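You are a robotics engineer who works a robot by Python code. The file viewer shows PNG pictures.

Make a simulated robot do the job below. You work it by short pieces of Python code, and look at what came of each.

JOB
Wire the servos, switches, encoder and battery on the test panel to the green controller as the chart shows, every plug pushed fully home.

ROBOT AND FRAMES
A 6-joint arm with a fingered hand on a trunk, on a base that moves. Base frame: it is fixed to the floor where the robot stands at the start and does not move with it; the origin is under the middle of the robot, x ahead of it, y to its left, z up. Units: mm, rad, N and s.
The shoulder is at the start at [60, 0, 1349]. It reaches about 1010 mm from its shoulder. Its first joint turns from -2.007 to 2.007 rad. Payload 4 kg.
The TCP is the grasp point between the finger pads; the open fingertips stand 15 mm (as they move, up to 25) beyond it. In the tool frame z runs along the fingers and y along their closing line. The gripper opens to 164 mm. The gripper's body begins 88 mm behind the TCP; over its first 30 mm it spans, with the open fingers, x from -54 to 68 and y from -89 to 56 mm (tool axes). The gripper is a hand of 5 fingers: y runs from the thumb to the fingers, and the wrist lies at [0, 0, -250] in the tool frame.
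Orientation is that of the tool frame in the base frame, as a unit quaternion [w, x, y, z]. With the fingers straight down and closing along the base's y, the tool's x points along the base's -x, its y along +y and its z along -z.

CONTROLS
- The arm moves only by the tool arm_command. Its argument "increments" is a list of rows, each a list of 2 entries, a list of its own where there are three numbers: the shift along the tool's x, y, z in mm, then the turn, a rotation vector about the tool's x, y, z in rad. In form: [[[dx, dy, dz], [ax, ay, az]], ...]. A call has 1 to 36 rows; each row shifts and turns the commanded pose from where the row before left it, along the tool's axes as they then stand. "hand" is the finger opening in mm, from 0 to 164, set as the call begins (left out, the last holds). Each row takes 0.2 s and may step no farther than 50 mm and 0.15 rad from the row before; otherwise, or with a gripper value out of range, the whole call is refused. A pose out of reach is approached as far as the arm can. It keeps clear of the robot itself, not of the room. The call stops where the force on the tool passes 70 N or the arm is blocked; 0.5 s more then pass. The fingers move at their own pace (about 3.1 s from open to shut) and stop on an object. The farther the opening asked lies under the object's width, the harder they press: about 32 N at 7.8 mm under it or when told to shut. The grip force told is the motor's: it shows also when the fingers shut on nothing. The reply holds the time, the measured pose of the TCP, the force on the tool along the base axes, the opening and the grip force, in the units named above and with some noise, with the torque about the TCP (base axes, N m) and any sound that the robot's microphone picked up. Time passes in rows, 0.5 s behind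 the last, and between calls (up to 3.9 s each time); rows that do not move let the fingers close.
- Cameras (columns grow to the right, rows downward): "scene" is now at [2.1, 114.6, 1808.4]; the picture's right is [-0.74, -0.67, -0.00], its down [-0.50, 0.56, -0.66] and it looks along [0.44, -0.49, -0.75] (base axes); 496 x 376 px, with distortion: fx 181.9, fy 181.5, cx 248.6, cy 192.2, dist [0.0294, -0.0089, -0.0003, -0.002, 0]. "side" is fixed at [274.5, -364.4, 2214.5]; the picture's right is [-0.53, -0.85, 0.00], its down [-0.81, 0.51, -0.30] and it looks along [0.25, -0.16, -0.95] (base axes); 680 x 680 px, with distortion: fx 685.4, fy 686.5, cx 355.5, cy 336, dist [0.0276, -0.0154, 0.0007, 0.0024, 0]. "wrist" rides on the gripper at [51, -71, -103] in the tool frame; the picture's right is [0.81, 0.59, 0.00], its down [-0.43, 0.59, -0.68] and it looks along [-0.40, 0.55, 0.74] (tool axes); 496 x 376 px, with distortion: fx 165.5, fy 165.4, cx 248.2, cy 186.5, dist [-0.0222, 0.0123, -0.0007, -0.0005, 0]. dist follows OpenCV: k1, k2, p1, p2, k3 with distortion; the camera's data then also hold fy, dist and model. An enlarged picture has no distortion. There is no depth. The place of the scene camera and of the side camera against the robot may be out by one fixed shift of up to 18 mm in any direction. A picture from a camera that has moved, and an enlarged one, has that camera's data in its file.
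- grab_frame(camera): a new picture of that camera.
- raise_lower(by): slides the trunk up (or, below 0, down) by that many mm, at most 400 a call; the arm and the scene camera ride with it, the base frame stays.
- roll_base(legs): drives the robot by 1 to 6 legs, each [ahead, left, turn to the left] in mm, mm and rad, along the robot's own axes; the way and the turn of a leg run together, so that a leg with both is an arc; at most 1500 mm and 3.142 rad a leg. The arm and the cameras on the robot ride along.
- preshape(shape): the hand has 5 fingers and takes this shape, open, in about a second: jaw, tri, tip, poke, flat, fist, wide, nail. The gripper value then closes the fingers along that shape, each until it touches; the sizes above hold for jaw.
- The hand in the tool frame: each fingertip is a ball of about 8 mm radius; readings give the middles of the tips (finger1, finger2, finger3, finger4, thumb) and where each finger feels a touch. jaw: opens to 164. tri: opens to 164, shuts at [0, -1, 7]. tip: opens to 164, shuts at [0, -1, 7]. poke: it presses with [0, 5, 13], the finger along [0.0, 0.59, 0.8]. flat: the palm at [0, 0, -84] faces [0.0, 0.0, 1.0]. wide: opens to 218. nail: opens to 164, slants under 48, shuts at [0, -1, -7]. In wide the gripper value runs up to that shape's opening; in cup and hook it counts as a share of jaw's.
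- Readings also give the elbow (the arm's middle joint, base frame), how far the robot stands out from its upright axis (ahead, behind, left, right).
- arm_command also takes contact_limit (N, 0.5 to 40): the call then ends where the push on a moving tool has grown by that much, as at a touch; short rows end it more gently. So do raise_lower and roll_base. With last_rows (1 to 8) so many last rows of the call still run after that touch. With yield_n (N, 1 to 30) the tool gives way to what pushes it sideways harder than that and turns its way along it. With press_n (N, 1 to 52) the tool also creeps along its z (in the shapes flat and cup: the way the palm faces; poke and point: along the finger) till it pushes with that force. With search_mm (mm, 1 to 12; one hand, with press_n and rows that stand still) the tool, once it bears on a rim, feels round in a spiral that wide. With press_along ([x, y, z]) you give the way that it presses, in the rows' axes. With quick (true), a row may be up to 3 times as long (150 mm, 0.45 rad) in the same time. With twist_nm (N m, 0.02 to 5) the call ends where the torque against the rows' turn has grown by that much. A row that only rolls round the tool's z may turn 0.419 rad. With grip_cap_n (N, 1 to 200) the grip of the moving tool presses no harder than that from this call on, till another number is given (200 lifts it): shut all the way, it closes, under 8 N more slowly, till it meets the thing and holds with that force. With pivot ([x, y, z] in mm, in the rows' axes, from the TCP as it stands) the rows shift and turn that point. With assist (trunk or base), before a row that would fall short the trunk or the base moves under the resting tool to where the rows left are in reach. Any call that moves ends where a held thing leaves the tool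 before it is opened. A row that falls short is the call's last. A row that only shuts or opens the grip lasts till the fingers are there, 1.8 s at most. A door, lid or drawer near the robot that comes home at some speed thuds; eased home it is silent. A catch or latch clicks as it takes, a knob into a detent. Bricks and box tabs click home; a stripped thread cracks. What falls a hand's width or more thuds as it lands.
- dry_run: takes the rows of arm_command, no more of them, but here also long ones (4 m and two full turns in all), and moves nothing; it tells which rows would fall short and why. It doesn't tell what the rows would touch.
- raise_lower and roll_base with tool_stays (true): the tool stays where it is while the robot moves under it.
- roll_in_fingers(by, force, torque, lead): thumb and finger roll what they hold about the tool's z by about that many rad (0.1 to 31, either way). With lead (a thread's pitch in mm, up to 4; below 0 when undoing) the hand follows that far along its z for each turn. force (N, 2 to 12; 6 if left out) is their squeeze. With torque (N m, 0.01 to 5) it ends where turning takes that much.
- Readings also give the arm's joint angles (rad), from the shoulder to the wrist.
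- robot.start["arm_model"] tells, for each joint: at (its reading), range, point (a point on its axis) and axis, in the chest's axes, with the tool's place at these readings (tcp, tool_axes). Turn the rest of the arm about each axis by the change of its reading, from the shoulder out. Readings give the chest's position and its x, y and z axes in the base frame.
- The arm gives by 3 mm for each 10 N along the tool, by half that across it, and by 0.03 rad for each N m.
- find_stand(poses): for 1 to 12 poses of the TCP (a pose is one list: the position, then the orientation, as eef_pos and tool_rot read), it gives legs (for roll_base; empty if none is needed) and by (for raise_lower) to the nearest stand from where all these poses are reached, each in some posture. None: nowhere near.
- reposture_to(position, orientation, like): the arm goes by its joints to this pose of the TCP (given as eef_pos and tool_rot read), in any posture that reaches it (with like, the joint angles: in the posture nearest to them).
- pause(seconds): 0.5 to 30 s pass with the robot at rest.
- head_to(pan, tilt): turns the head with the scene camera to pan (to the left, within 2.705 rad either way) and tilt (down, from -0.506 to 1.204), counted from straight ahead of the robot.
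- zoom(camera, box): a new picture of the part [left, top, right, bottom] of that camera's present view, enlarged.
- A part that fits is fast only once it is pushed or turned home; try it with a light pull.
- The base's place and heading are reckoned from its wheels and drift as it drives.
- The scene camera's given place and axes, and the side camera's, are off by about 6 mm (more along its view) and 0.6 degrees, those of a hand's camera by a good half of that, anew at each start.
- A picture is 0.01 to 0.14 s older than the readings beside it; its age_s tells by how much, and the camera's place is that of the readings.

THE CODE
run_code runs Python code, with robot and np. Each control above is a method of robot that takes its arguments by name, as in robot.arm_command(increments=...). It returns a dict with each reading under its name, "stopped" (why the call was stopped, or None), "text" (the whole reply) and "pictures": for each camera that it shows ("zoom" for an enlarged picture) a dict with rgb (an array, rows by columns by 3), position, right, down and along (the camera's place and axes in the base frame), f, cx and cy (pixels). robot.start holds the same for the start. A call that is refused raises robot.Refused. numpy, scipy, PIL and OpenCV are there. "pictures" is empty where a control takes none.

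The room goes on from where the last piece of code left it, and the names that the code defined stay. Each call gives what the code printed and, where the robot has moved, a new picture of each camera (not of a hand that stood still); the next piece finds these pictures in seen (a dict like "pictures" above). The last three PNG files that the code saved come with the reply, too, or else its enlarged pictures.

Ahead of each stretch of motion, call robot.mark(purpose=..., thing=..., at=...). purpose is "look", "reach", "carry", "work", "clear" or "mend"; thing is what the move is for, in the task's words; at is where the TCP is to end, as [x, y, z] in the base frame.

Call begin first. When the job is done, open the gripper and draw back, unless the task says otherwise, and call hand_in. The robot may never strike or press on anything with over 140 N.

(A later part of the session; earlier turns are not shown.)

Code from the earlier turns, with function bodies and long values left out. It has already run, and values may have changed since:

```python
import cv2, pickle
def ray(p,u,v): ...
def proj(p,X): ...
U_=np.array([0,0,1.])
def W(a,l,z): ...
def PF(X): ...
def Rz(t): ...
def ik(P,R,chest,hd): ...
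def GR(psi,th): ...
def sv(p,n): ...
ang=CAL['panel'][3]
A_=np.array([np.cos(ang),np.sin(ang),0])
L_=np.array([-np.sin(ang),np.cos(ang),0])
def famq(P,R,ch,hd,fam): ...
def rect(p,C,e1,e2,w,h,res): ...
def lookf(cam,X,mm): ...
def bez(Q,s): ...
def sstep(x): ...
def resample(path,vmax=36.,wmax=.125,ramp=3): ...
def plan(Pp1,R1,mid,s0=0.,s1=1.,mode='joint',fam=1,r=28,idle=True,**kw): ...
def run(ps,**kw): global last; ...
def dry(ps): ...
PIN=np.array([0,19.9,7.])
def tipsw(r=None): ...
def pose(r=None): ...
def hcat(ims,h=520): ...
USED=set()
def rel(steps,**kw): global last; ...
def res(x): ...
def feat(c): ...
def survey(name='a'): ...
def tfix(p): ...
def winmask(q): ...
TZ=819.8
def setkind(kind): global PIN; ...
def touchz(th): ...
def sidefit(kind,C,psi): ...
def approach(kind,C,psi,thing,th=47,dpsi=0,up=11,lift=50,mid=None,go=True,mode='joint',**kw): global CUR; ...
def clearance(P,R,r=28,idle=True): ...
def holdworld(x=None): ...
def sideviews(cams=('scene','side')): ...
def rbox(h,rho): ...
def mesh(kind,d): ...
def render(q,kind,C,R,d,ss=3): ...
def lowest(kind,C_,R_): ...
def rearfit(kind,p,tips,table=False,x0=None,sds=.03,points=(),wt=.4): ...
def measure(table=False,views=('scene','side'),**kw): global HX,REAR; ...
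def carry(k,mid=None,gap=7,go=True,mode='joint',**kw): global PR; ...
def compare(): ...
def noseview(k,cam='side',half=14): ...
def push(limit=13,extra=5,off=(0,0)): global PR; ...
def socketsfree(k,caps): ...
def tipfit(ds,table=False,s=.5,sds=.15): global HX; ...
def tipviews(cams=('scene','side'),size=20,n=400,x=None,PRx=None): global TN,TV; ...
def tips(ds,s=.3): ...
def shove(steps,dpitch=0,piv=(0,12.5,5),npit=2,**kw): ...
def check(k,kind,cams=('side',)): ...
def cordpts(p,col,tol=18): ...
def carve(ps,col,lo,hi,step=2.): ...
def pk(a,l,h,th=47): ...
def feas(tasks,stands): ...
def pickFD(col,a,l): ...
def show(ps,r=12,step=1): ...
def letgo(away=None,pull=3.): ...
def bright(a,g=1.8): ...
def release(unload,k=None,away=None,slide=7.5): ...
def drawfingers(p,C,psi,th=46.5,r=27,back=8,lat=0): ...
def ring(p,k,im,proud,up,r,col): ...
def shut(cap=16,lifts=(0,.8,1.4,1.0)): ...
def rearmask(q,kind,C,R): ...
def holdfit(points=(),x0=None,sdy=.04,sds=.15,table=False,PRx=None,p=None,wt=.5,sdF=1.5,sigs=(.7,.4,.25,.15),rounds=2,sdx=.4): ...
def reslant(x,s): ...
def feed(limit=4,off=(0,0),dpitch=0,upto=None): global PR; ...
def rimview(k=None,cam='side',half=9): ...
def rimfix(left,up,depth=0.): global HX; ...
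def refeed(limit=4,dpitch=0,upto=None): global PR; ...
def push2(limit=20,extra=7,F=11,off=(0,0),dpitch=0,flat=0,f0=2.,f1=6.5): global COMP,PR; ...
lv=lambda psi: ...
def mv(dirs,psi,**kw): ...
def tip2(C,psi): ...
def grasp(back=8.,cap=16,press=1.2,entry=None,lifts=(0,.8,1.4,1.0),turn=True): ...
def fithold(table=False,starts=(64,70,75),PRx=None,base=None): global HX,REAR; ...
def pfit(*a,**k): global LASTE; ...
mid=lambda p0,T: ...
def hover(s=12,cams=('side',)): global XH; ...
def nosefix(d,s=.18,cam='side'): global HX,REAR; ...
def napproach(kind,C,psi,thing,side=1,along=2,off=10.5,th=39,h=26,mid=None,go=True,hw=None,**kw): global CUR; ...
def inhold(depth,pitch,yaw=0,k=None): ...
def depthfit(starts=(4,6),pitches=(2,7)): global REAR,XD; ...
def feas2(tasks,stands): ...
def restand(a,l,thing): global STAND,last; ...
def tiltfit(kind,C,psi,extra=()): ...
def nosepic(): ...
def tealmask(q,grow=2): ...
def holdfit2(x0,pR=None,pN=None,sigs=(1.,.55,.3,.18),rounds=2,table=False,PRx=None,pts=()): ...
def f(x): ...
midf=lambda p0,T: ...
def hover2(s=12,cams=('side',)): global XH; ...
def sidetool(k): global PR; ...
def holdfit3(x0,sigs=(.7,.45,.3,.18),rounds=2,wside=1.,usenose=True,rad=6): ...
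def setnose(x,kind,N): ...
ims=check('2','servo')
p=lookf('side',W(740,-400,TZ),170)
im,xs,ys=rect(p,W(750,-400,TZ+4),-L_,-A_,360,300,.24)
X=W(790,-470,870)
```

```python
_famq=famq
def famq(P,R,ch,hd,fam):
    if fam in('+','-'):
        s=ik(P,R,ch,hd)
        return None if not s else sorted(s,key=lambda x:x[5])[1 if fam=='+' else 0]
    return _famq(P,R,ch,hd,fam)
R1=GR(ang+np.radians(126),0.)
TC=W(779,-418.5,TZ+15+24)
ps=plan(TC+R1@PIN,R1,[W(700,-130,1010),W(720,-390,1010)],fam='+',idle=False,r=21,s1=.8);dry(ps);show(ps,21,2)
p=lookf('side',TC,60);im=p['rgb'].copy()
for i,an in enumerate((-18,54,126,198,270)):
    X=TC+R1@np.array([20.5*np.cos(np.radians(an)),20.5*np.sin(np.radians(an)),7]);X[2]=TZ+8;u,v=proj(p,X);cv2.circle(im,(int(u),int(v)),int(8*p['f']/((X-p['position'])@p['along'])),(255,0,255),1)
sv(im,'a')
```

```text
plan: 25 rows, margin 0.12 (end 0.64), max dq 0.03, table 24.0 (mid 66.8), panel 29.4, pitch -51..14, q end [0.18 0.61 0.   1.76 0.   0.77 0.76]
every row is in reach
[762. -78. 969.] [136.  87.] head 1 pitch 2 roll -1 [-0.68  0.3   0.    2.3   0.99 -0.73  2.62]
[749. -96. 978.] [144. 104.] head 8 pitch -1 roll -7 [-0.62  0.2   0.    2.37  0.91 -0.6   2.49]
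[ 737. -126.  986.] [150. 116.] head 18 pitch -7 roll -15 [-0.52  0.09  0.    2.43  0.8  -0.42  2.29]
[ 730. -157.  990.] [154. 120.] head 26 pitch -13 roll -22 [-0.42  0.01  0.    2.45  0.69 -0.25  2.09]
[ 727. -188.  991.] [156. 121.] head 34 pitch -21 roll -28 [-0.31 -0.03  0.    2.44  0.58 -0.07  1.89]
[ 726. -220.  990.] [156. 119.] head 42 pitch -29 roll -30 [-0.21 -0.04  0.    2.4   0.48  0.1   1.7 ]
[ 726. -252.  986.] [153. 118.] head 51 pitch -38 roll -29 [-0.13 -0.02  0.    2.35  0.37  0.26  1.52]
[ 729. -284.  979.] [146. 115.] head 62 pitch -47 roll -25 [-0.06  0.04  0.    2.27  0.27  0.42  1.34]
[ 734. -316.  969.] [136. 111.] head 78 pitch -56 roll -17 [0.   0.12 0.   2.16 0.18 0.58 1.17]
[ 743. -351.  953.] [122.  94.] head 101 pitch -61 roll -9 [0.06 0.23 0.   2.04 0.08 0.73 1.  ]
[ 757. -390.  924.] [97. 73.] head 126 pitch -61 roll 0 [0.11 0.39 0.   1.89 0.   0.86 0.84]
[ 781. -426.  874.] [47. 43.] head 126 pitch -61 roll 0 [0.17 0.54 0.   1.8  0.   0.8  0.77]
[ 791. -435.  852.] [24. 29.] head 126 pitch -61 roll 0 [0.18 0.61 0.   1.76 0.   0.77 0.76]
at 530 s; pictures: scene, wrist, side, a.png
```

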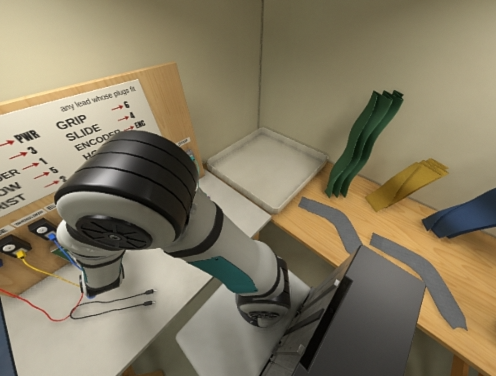

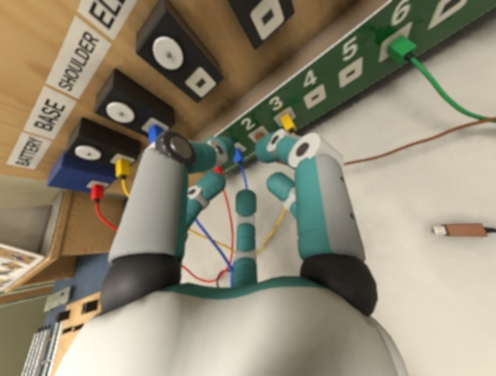

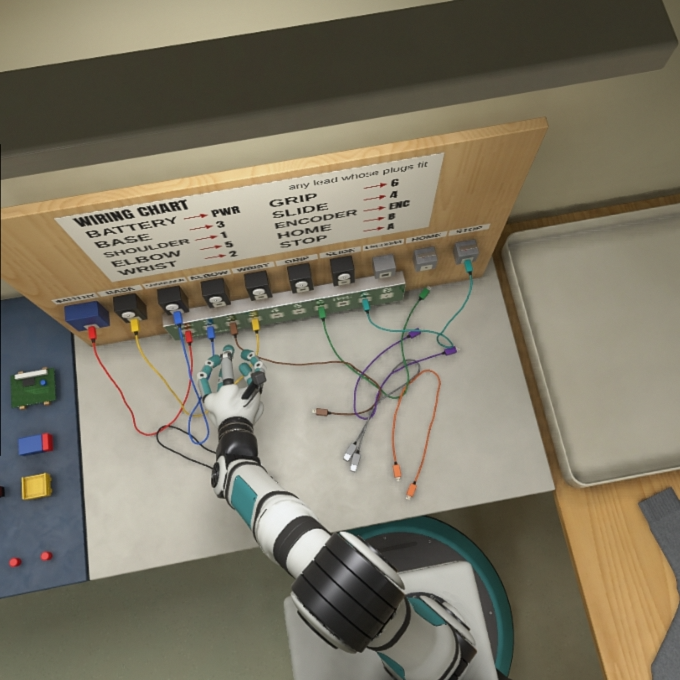

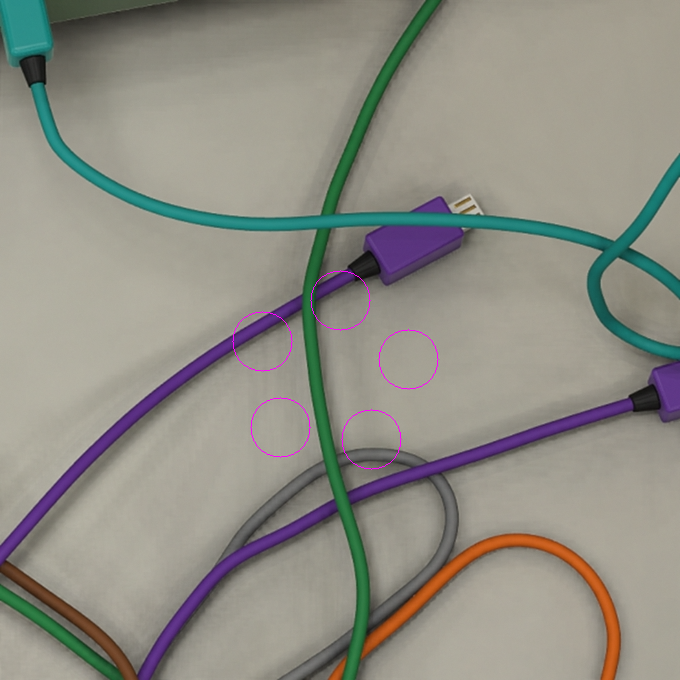

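```python
TC=W(775,-418.5,TZ+15+20)
ps=plan(TC+R1@PIN,R1,[W(690,-130,1010),W(690,-400,990)],fam='+',idle=False,r=21,s1=.8)
if dry(ps):
    robot.mark(purpose='reach',thing='green servo lead: its cord',at=W(777,-418.5,TZ+15).tolist());run(ps,hand=24)
pW=lookf('wrist',W(778,-414,TZ+8),40);pS=lookf('side',W(778,-414,TZ+8),70)
sv(hcat([bright(pW['rgb'],1.2),pS,lookf('scene',W(778,-414,TZ+20),70)],520),'a');print(PF(tipsw().T).T if False else [PF(t).round(1) for t in tipsw()])
```

```text
plan: 25 rows, margin 0.09 (end 0.66), max dq 0.03, table 20.0 (mid 59.1), panel 33.2, pitch -51..14, q end [0.18 0.61 0.   1.78 0.   0.76 0.76]
every row is in reach
t 536.0 stop None tcp [ 778.07 -418.37  851.62] F [-0.24  0.34 -0.1 ] open 24.0 ff 0.1 q [0.185, 0.613, 0.0, 1.772, 0.01, 0.754, 0.752]
    torque: [-0.03, -0.01, 0.0]
    fingertips: [[18.9, -6.1, 6.0], [11.9, 16.5, 7.1], [-12.1, 16.0, 7.2], [-19.1, -7.1, 7.1], [-0.2, -20.2, 7.1]]
[array([ 789.8, -402.3,  845.8]), array([ 797.4, -424.7,  844.5]), array([ 777.7, -438.4,  844.3]), array([ 758.5, -423.8,  844.4]), array([ 766.1, -402.1,  844.6])]
at 536 s; pictures: scene, wrist, side, a.png
```

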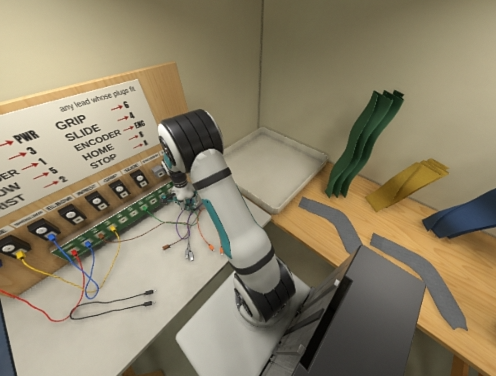

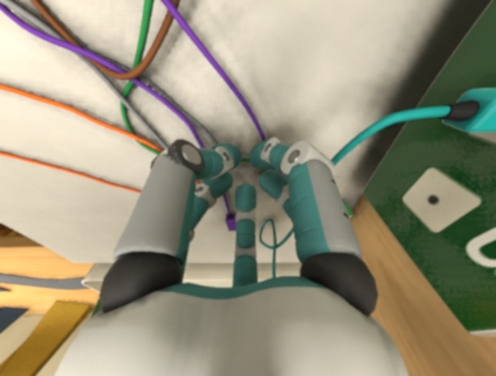

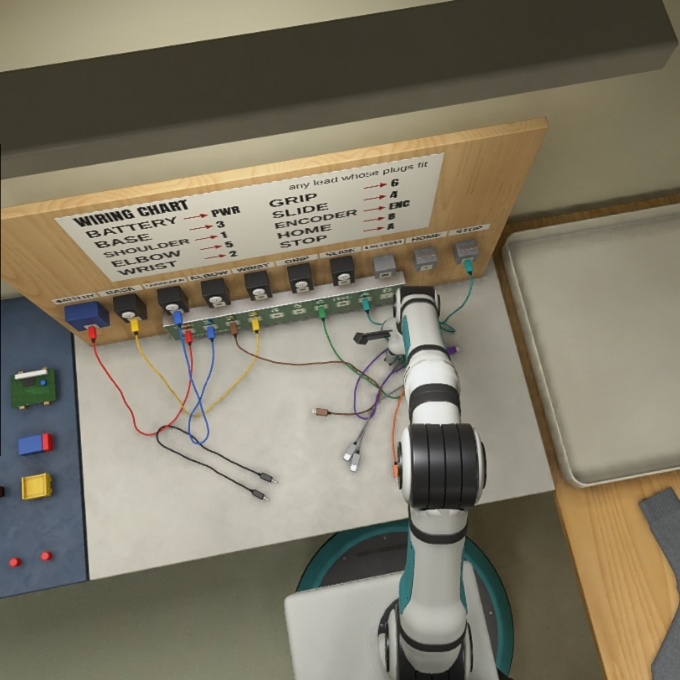

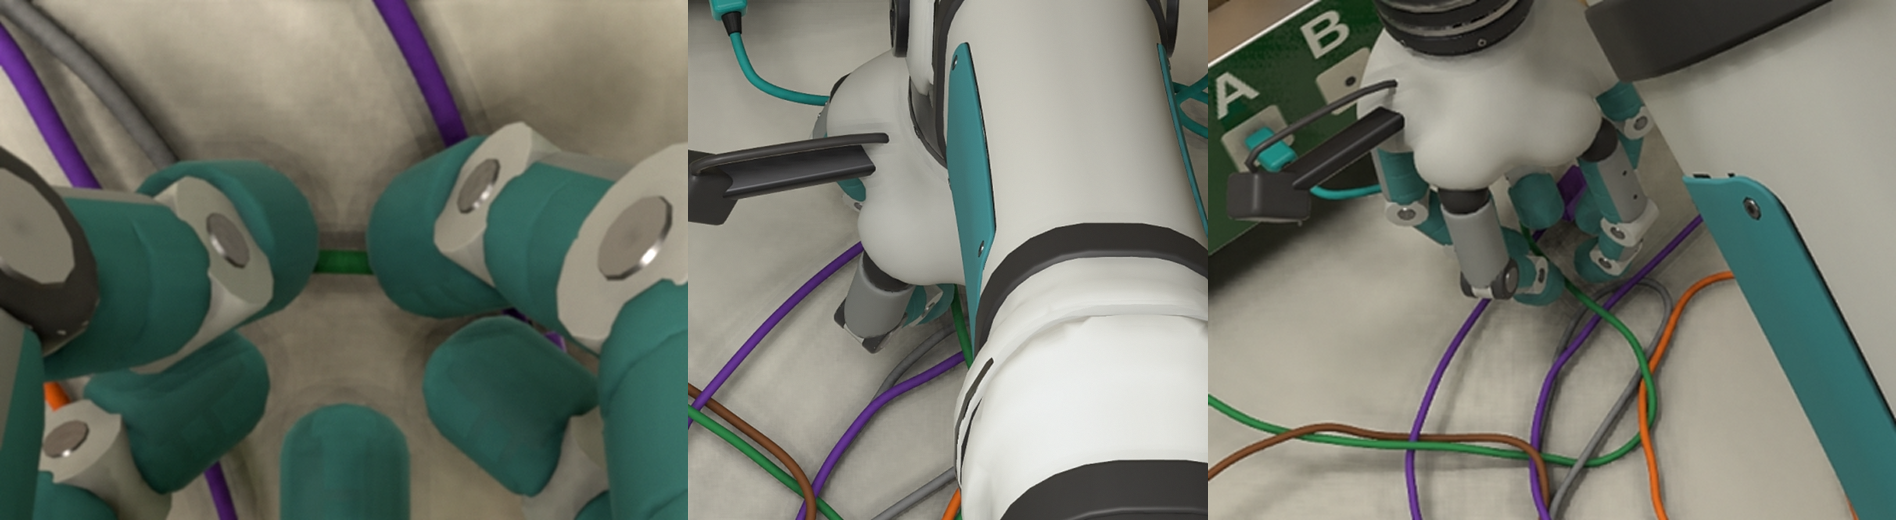

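```python
o,d=ray(pW,343/520*375,262.5/520*375)
for h in (6,8,10,12,14):
    X=o+d*(TZ+h-o[2])/d[2];print(h,PF(X).round(1),'side l',round(-414+174/1390*(h-4),1))
print('cord width px',23/520*375,'-> dist',4.5*pW['f']/(23/520*375),'ray dist at h=10',(TZ+10-o[2])/d[2])
```

```text
6 [ 778.1 -415.3  825.8] side l -413.7
8 [ 778.1 -414.   827.8] side l -413.5
10 [ 778.1 -412.7  829.8] side l -413.2
12 [ 778.2 -411.4  831.8] side l -413.0
14 [ 778.2 -410.1  833.8] side l -412.7
cord width px 16.586538461538463 -> dist 194.85078260869562 ray dist at h=10 151.70161432721886
at 536 s; pictures: none, as the robot has not moved
```

```python
rel([(-1.5,0,-5),(-.5,0,-4.5),(0,0,-3),(0,0,-2)],contact_limit=6)
dz=max(0,pose()[0][2]-(TZ+15))+.6;print('left to table',dz)
if dz<6.5:
    rel([(0,0,-dz/2),(0,0,-dz/2),(0,0,0)],hand=6,grip_cap_n=10)
print([PF(t).round(1) for t in tipsw()])
X=W(778,-414,TZ+8);sv(hcat([bright(lookf('wrist',X,40)['rgb'],1.2),bright(lookf('scene',X,45)['rgb'],1.3)],600),'a')
```

```text
t 537.0 stop None tcp [ 776.26 -419.    838.54] F [-0.73 -0.6   3.2 ] open 24.0 ff 0.1 q [0.183, 0.634, 0.0, 1.778, 0.01, 0.726, 0.754]
    torque: [0.04, 0.05, 0.01]
    fingertips: [[18.9, -6.1, 6.0], [11.9, 16.5, 7.1], [-12.1, 16.0, 7.2], [-19.1, -7.1, 7.1], [-0.2, -20.2, 7.1]]
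left to table 4.33942108557901
t 538.1 stop None tcp [ 775.48 -417.8   837.34] F [-3.87 -0.52  6.8 ] open 11.2 ff 10.1 q [0.182, 0.642, 0.0, 1.77, 0.003, 0.733, 0.75]
    torque: [0.03, 0.15, 0.02]
    fingertips: [[10.8, -3.3, 5.0], [7.3, 10.1, 5.3], [-5.3, 7.1, 4.2], [-14.8, -5.0, 5.9], [0.0, -10.8, 5.7]]
[array([ 782.2, -408.7,  832.3]), array([ 787.3, -421.6,  832. ]), array([ 775.4, -426.6,  833.1]), array([ 760.6, -422.6,  831.5]), array([ 769. , -409.1,  831.7])]
at 538 s; pictures: scene, wrist, side, a.png
```

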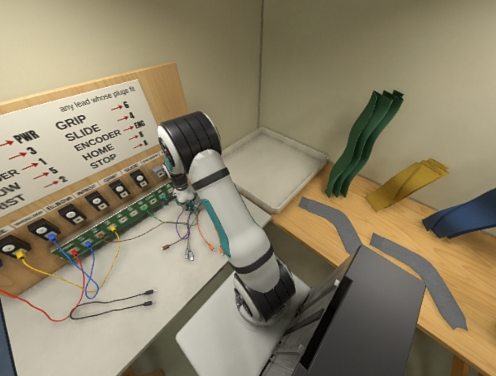

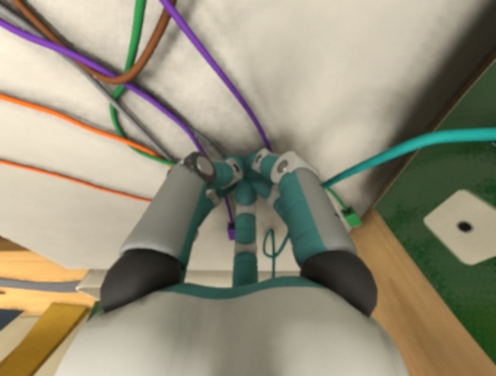

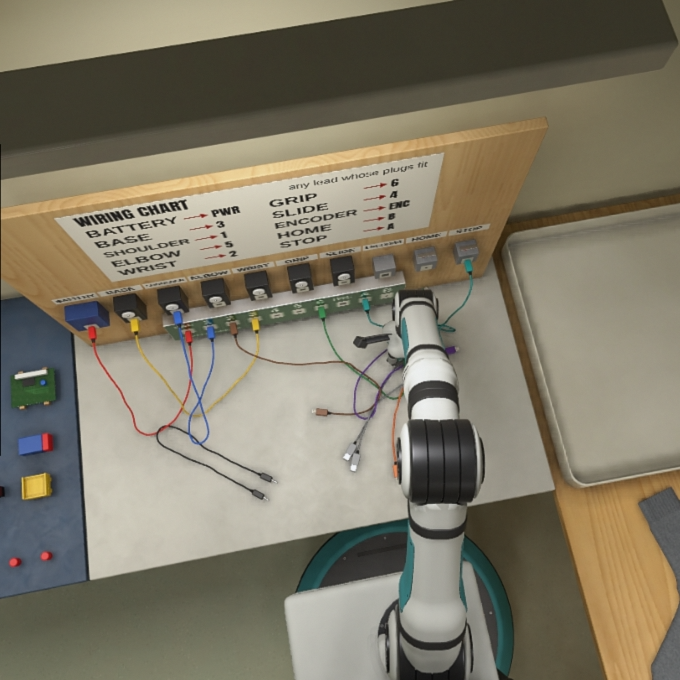

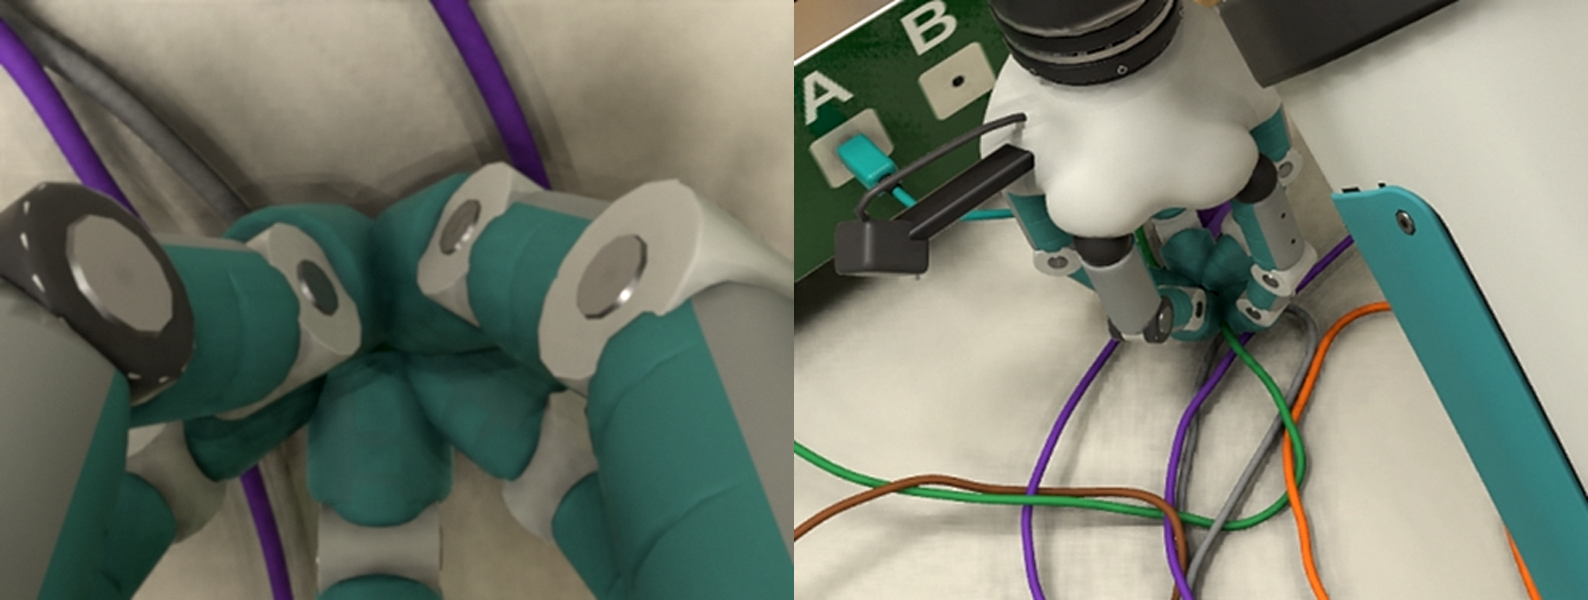

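```python
robot.mark(purpose='carry',thing='green servo lead: draw its plug out from the board',at=W(625,-465,TZ+130).tolist())
rel([(0,0,4),(-2,0,6),(-6,0,6),(-8,0,4),(-6,0,2)])
X=pose()[0]-7*U_;sv(hcat([bright(lookf('wrist',X,60)['rgb'],1.2),bright(lookf('scene',X,55)['rgb'],1.3)],600),'a')
```

```text
t 539.7 stop None tcp [ 753.85 -417.85  855.25] F [ 0.13 -0.06 -0.7 ] open 9.6 ff 10.4 q [0.19, 0.557, 0.0, 1.857, 0.009, 0.726, 0.74]
    torque: [-0.04, -0.01, 0.03]
    fingertips: [[9.1, -3.8, 4.9], [5.5, 8.2, 5.1], [-4.6, 5.8, 3.7], [-12.6, -4.2, 6.9], [-0.3, -8.5, 4.9]]
at 540 s; pictures: scene, wrist, side, a.png
```

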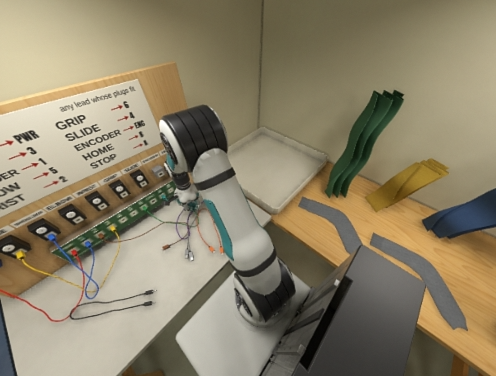

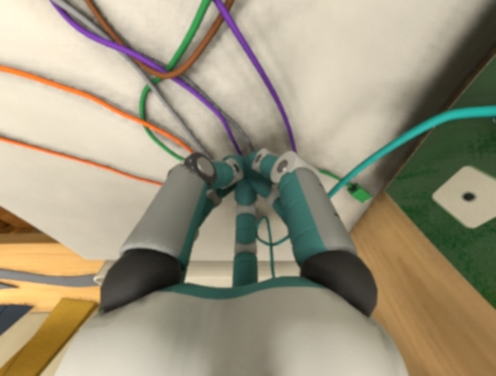

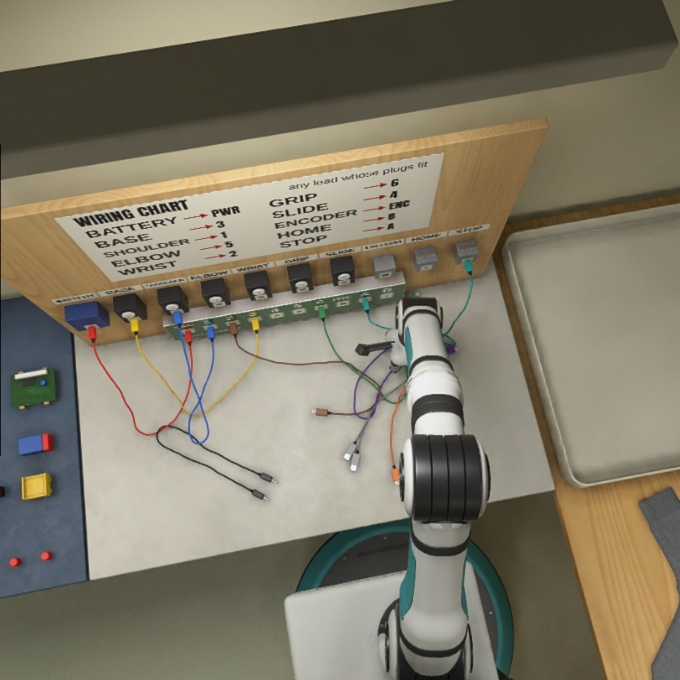

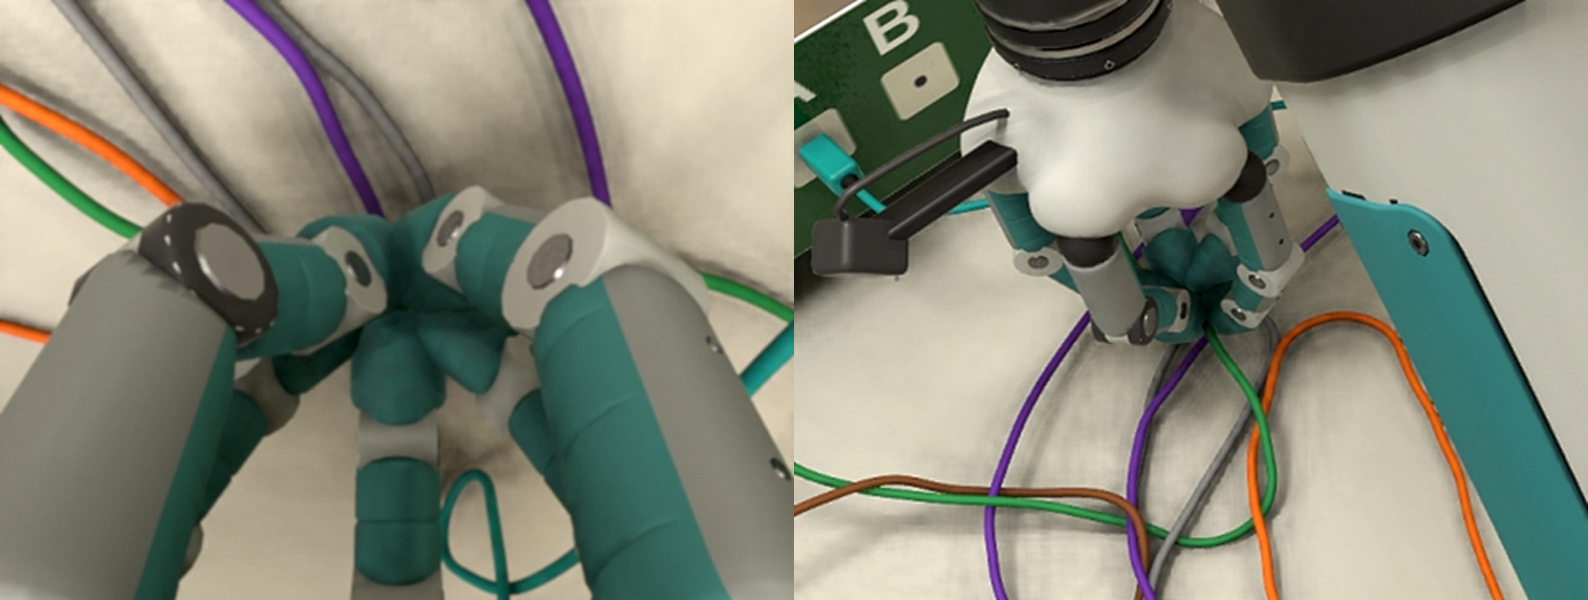

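```python
def vpath(Q,dpsi,s0=0.,s1=1.,**kw):
    "TCP along a Bezier curve while turning about the vertical"
    P0,R0=pose();Q=[P0]+list(Q);path=[]
    for s in np.linspace(0,1,61):
        u=np.clip((s-s0)/(s1-s0),0,1);path.append((bez(Q,s),Rz(np.radians(dpsi)*(.5*u+.5*sstep(u)))@R0))
    return resample(path,**kw)
ps=vpath([W(700,-420,872),W(650,-428,895),W(632,-442,925)],-35,s0=.3,vmax=18)
if dry(ps): run(ps,contact_limit=None) if False else run(ps)
X=W(720,-430,860);sv(hcat([bright(lookf('wrist',X,150)['rgb'],1.2),bright(lookf('scene',X,130)['rgb'],1.3)],650),'a')
```

```text
every row is in reach
t 542.4 stop None tcp [ 632.25 -440.72  926.63] F [-0.12  0.6  -0.3 ] open 9.5 ff 9.9 q [0.302, 0.171, 0.0, 2.217, 0.005, 0.749, 1.243]
    torque: [0.01, -0.02, -0.01]
    fingertips: [[9.1, -3.8, 4.9], [5.5, 8.2, 5.1], [-4.6, 5.8, 3.7], [-12.6, -4.2, 6.9], [-0.3, -8.5, 4.9]]
at 543 s; pictures: scene, wrist, side, a.png
```

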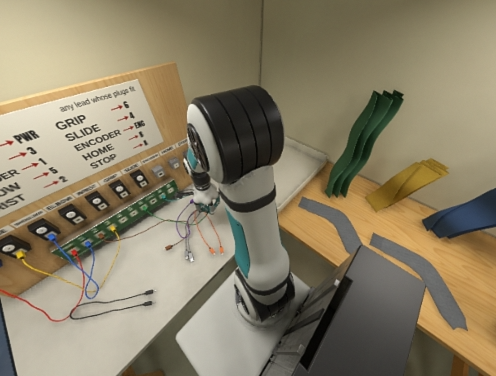

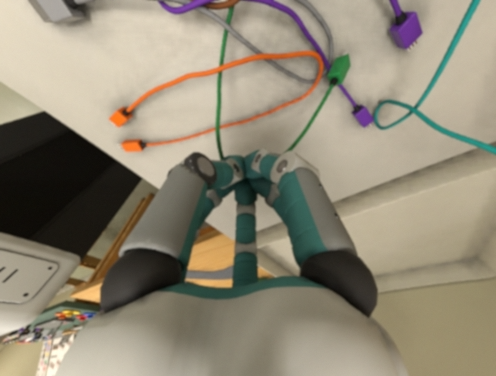

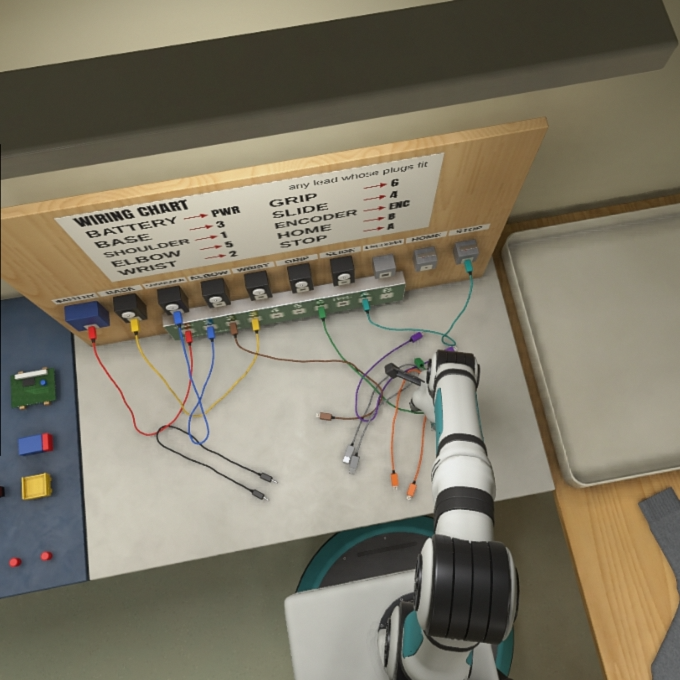

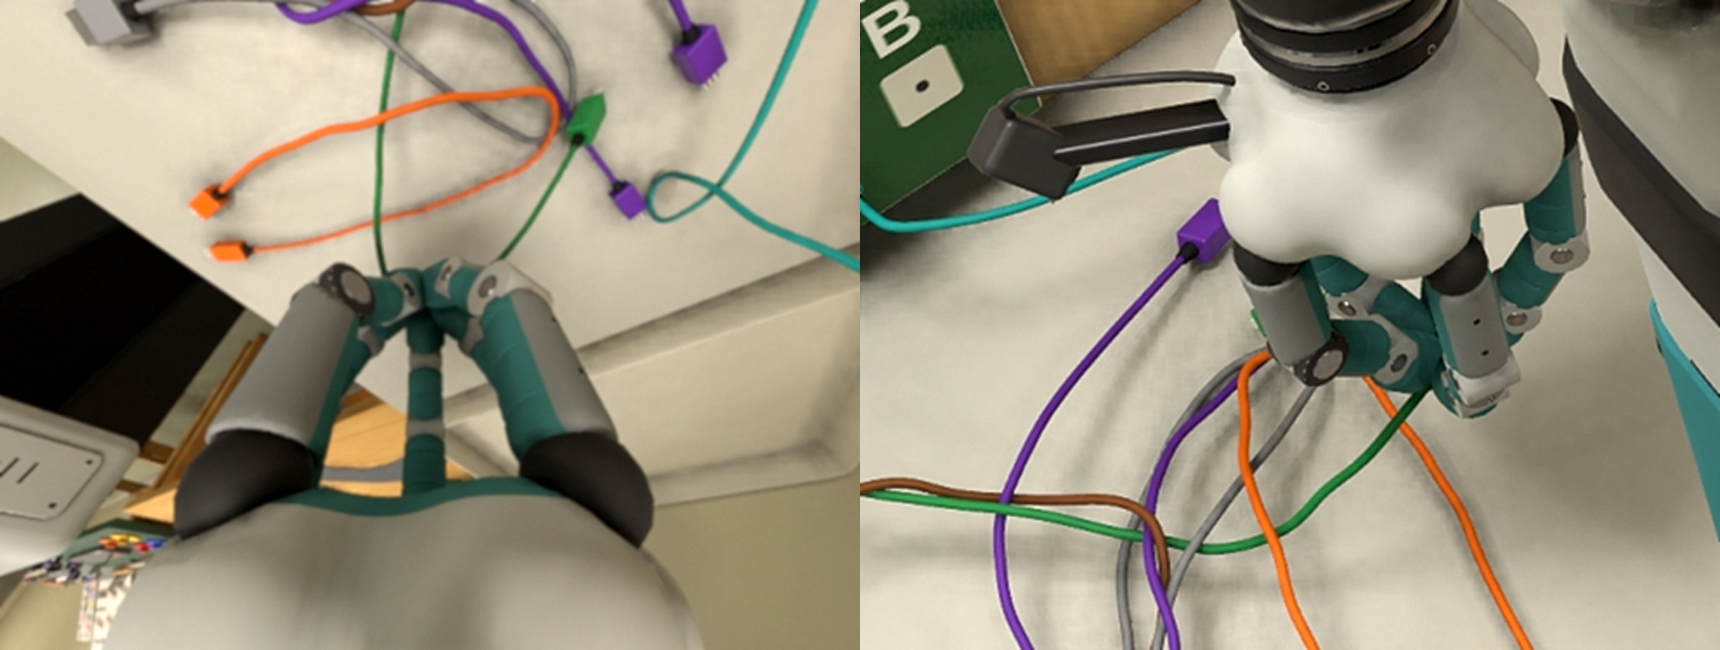

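```python
robot.mark(purpose='carry',thing='green servo lead: lay its plug in the free corner',at=W(612,-466,TZ+20).tolist())
ps=vpath([W(624,-448,956),W(608,-468,958),W(602,-480,935)],-80,s0=0,s1=.95,vmax=18)
if dry(ps): run(ps)
X=W(600,-520,860);sv(hcat([bright(lookf('wrist',X,150)['rgb'],1.2),bright(lookf('side',X,130)['rgb'],1.1)],650),'a')
```

```text
every row is in reach
t 545.9 stop None tcp [ 602.31 -480.83  934.8 ] F [ 0.11  0.26 -0.4 ] open 9.3 ff 10.2 q [0.417, 0.124, 0.0, 2.251, -0.003, 0.764, 2.531]
    torque: [0.0, 0.0, 0.0]
    fingertips: [[9.1, -3.8, 4.9], [5.5, 8.2, 5.1], [-4.6, 5.8, 3.7], [-12.9, -3.2, 4.6], [-0.3, -8.5, 4.9]]
at 548 s; pictures: scene, wrist, side, a.png
```

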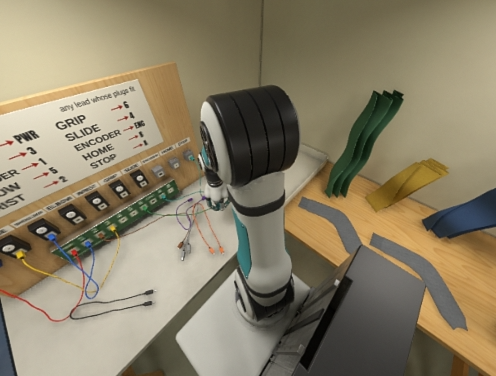

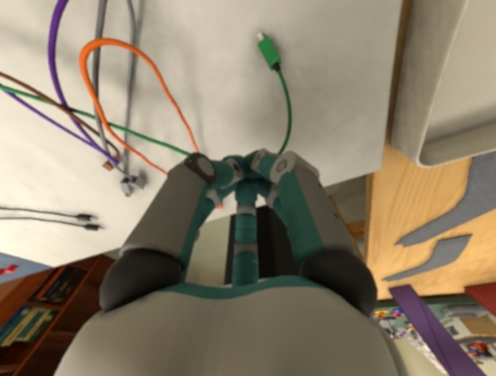

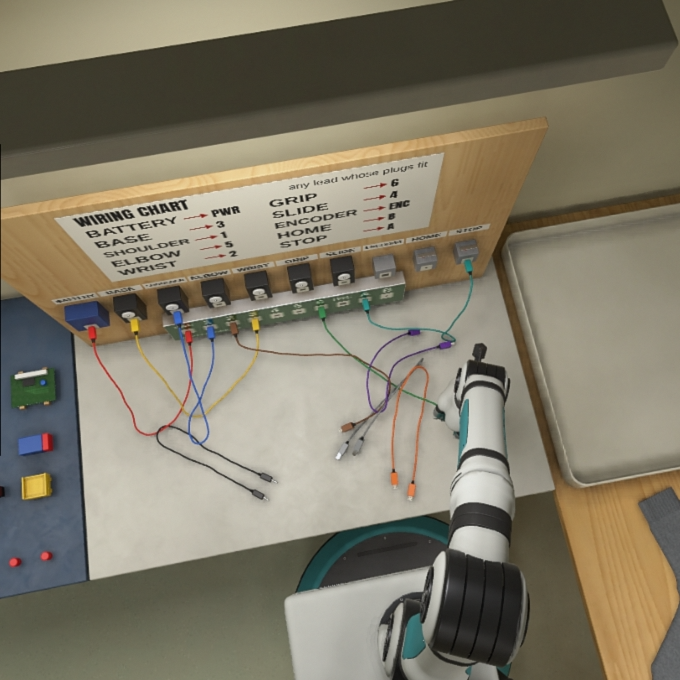

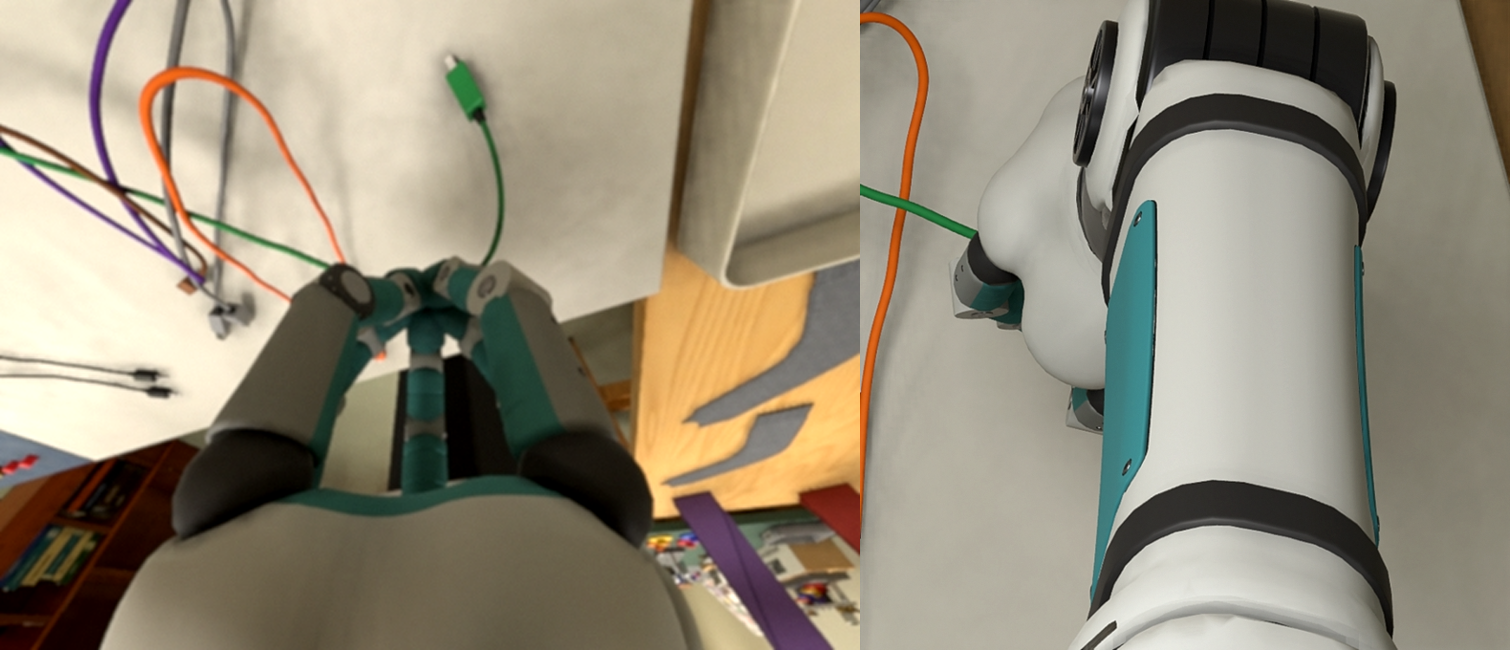

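```python
ps=vpath([W(600,-478,900),W(600,-470,860),W(602,-466,TZ+21)],-15,vmax=18)
if dry(ps): run(ps)
X=W(640,-520,830);sv(hcat([bright(lookf('wrist',X,150)['rgb'],1.2),bright(lookf('side',W(660,-420,830),170)['rgb'],1.1)],650),'a')
```

```text
every row is in reach
t 549.9 stop None tcp [ 601.19 -466.    840.44] F [-0.27  0.43 -0.6 ] open 9.3 ff 9.7 q [0.38, 0.335, 0.0, 2.293, -0.01, 0.513, 2.84]
    torque: [0.0, -0.03, 0.0]
    fingertips: [[9.1, -3.8, 4.9], [5.5, 8.2, 5.1], [-4.6, 5.8, 3.7], [-12.9, -3.2, 4.6], [-0.3, -8.5, 4.9]]
at 550 s; pictures: scene, wrist, side, a.png
```

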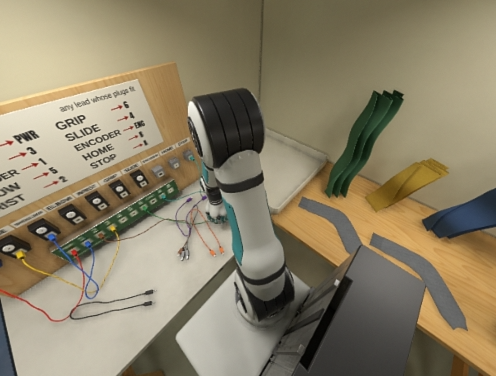

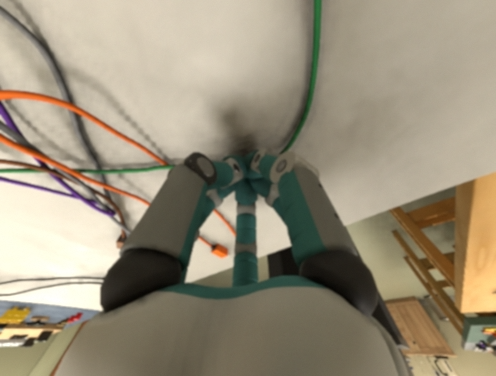

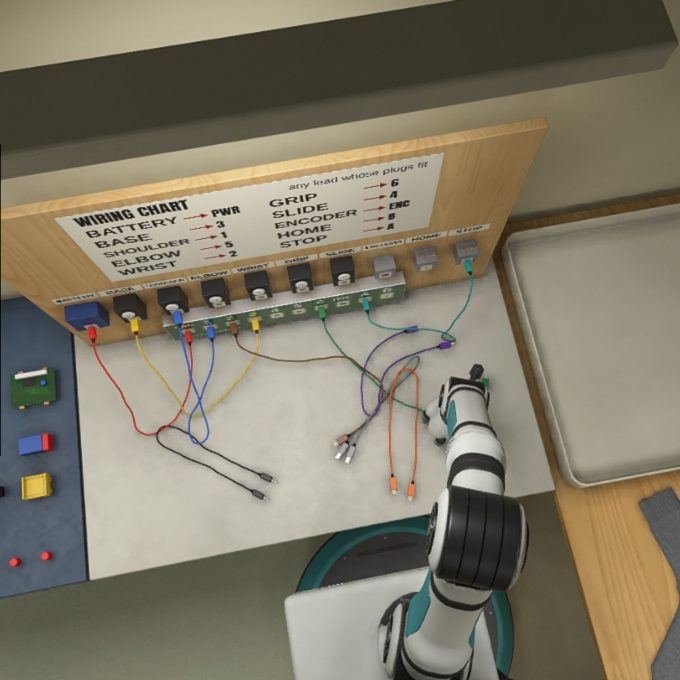

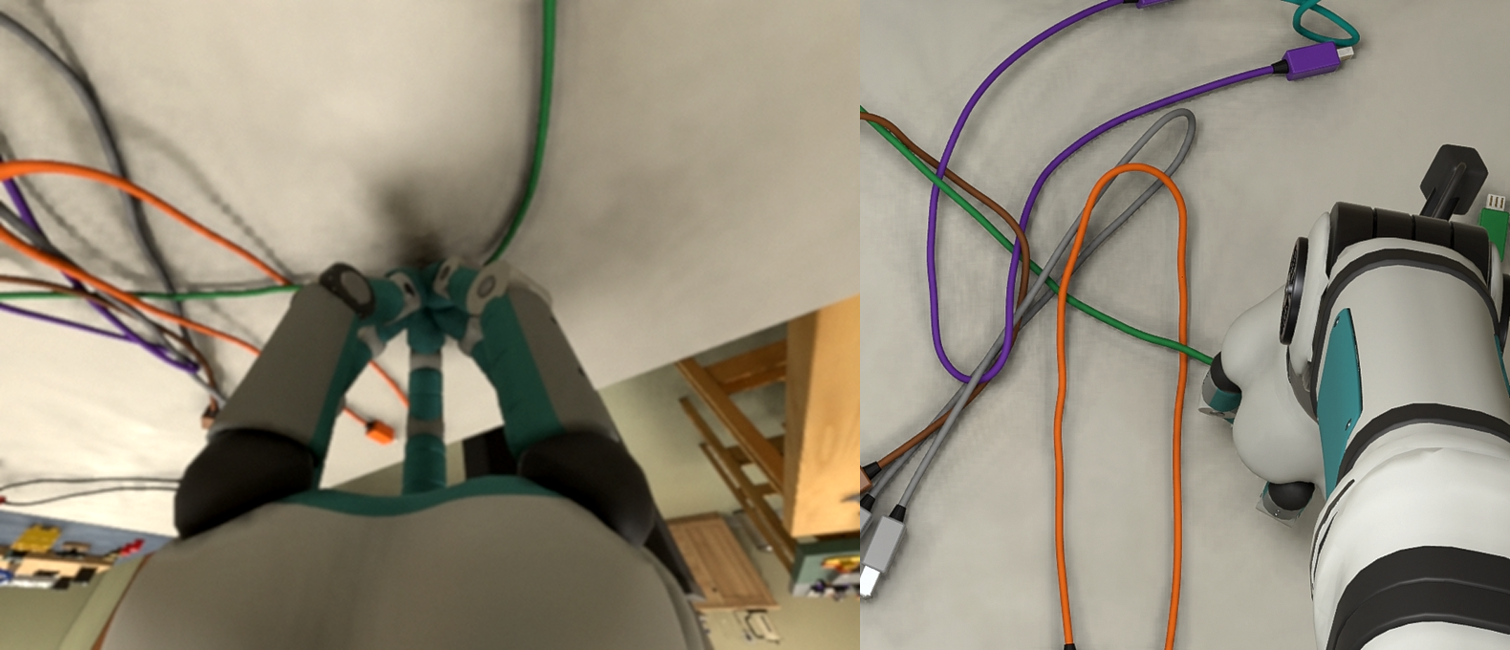

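```python
robot.mark(purpose='clear',thing='green servo lead',at=W(620,-430,960).tolist())
rel([(0,0,0),(0,0,3),(0,0,10),(2,3,20),(5,8,28),(6,12,28),(4,9,20),(2,4,10)],hand=38,grip_cap_n=16)
FD=survey('b')
sv(hcat([bright(lookf('wrist',W(760,-480,825),90)['rgb'],1.1),bright(lookf('side',W(780,-470,825),60)['rgb'],1.1)],700),'a')
```

```text
t 553.3 stop None tcp [ 620.29 -430.23  958.73] F [ 0.61 -0.19 -0.6 ] open 37.6 ff 0.1 q [0.278, 0.075, 0.0, 2.232, -0.007, 0.834, 2.939]
    torque: [0.0, 0.01, 0.01]
    fingertips: [[26.2, -9.4, 7.1], [16.3, 22.1, 5.7], [-16.1, 21.4, 7.6], [-25.9, -8.1, 7.6], [-0.6, -26.9, 6.6]]
0 red [893.  31.] 1
1 blk [ 702. -362.] -28
2 blk [571. -91.] -122
3 yel [ 894. -114.] 1
4 teal [ 894. -357.] 1
5 blue [939.  49.] 4
6 blue [894. -18.] 0
7 brown [ 616. -253.] 113
8 grey [ 707. -528.] -143
9 grey [ 598. -253.] 135
10 grey [ 589. -265.] 149
11 green [ 895. -260.] 1
12 green [ 680. -587.] -55
13 purp [ 774. -506.] -88
14 org [ 511. -339.] 174
15 org [ 492. -372.] 159
Traceback (most recent call last):
  File "code236", line 4, in <module>
    sv(hcat([bright(lookf('wrist',W(760,-480,825),90)['rgb'],1.1),bright(lookf('side',W(780,-470,825),60)['rgb'],1.1)],700),'a')
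                    ~~~~~~~~~~~~~~~~~~~~~~~~~~~~~~~~~^^^^^^^
TypeError: 'NoneType' object is not subscriptable
at 553 s; pictures: scene, wrist, side, b.png
```

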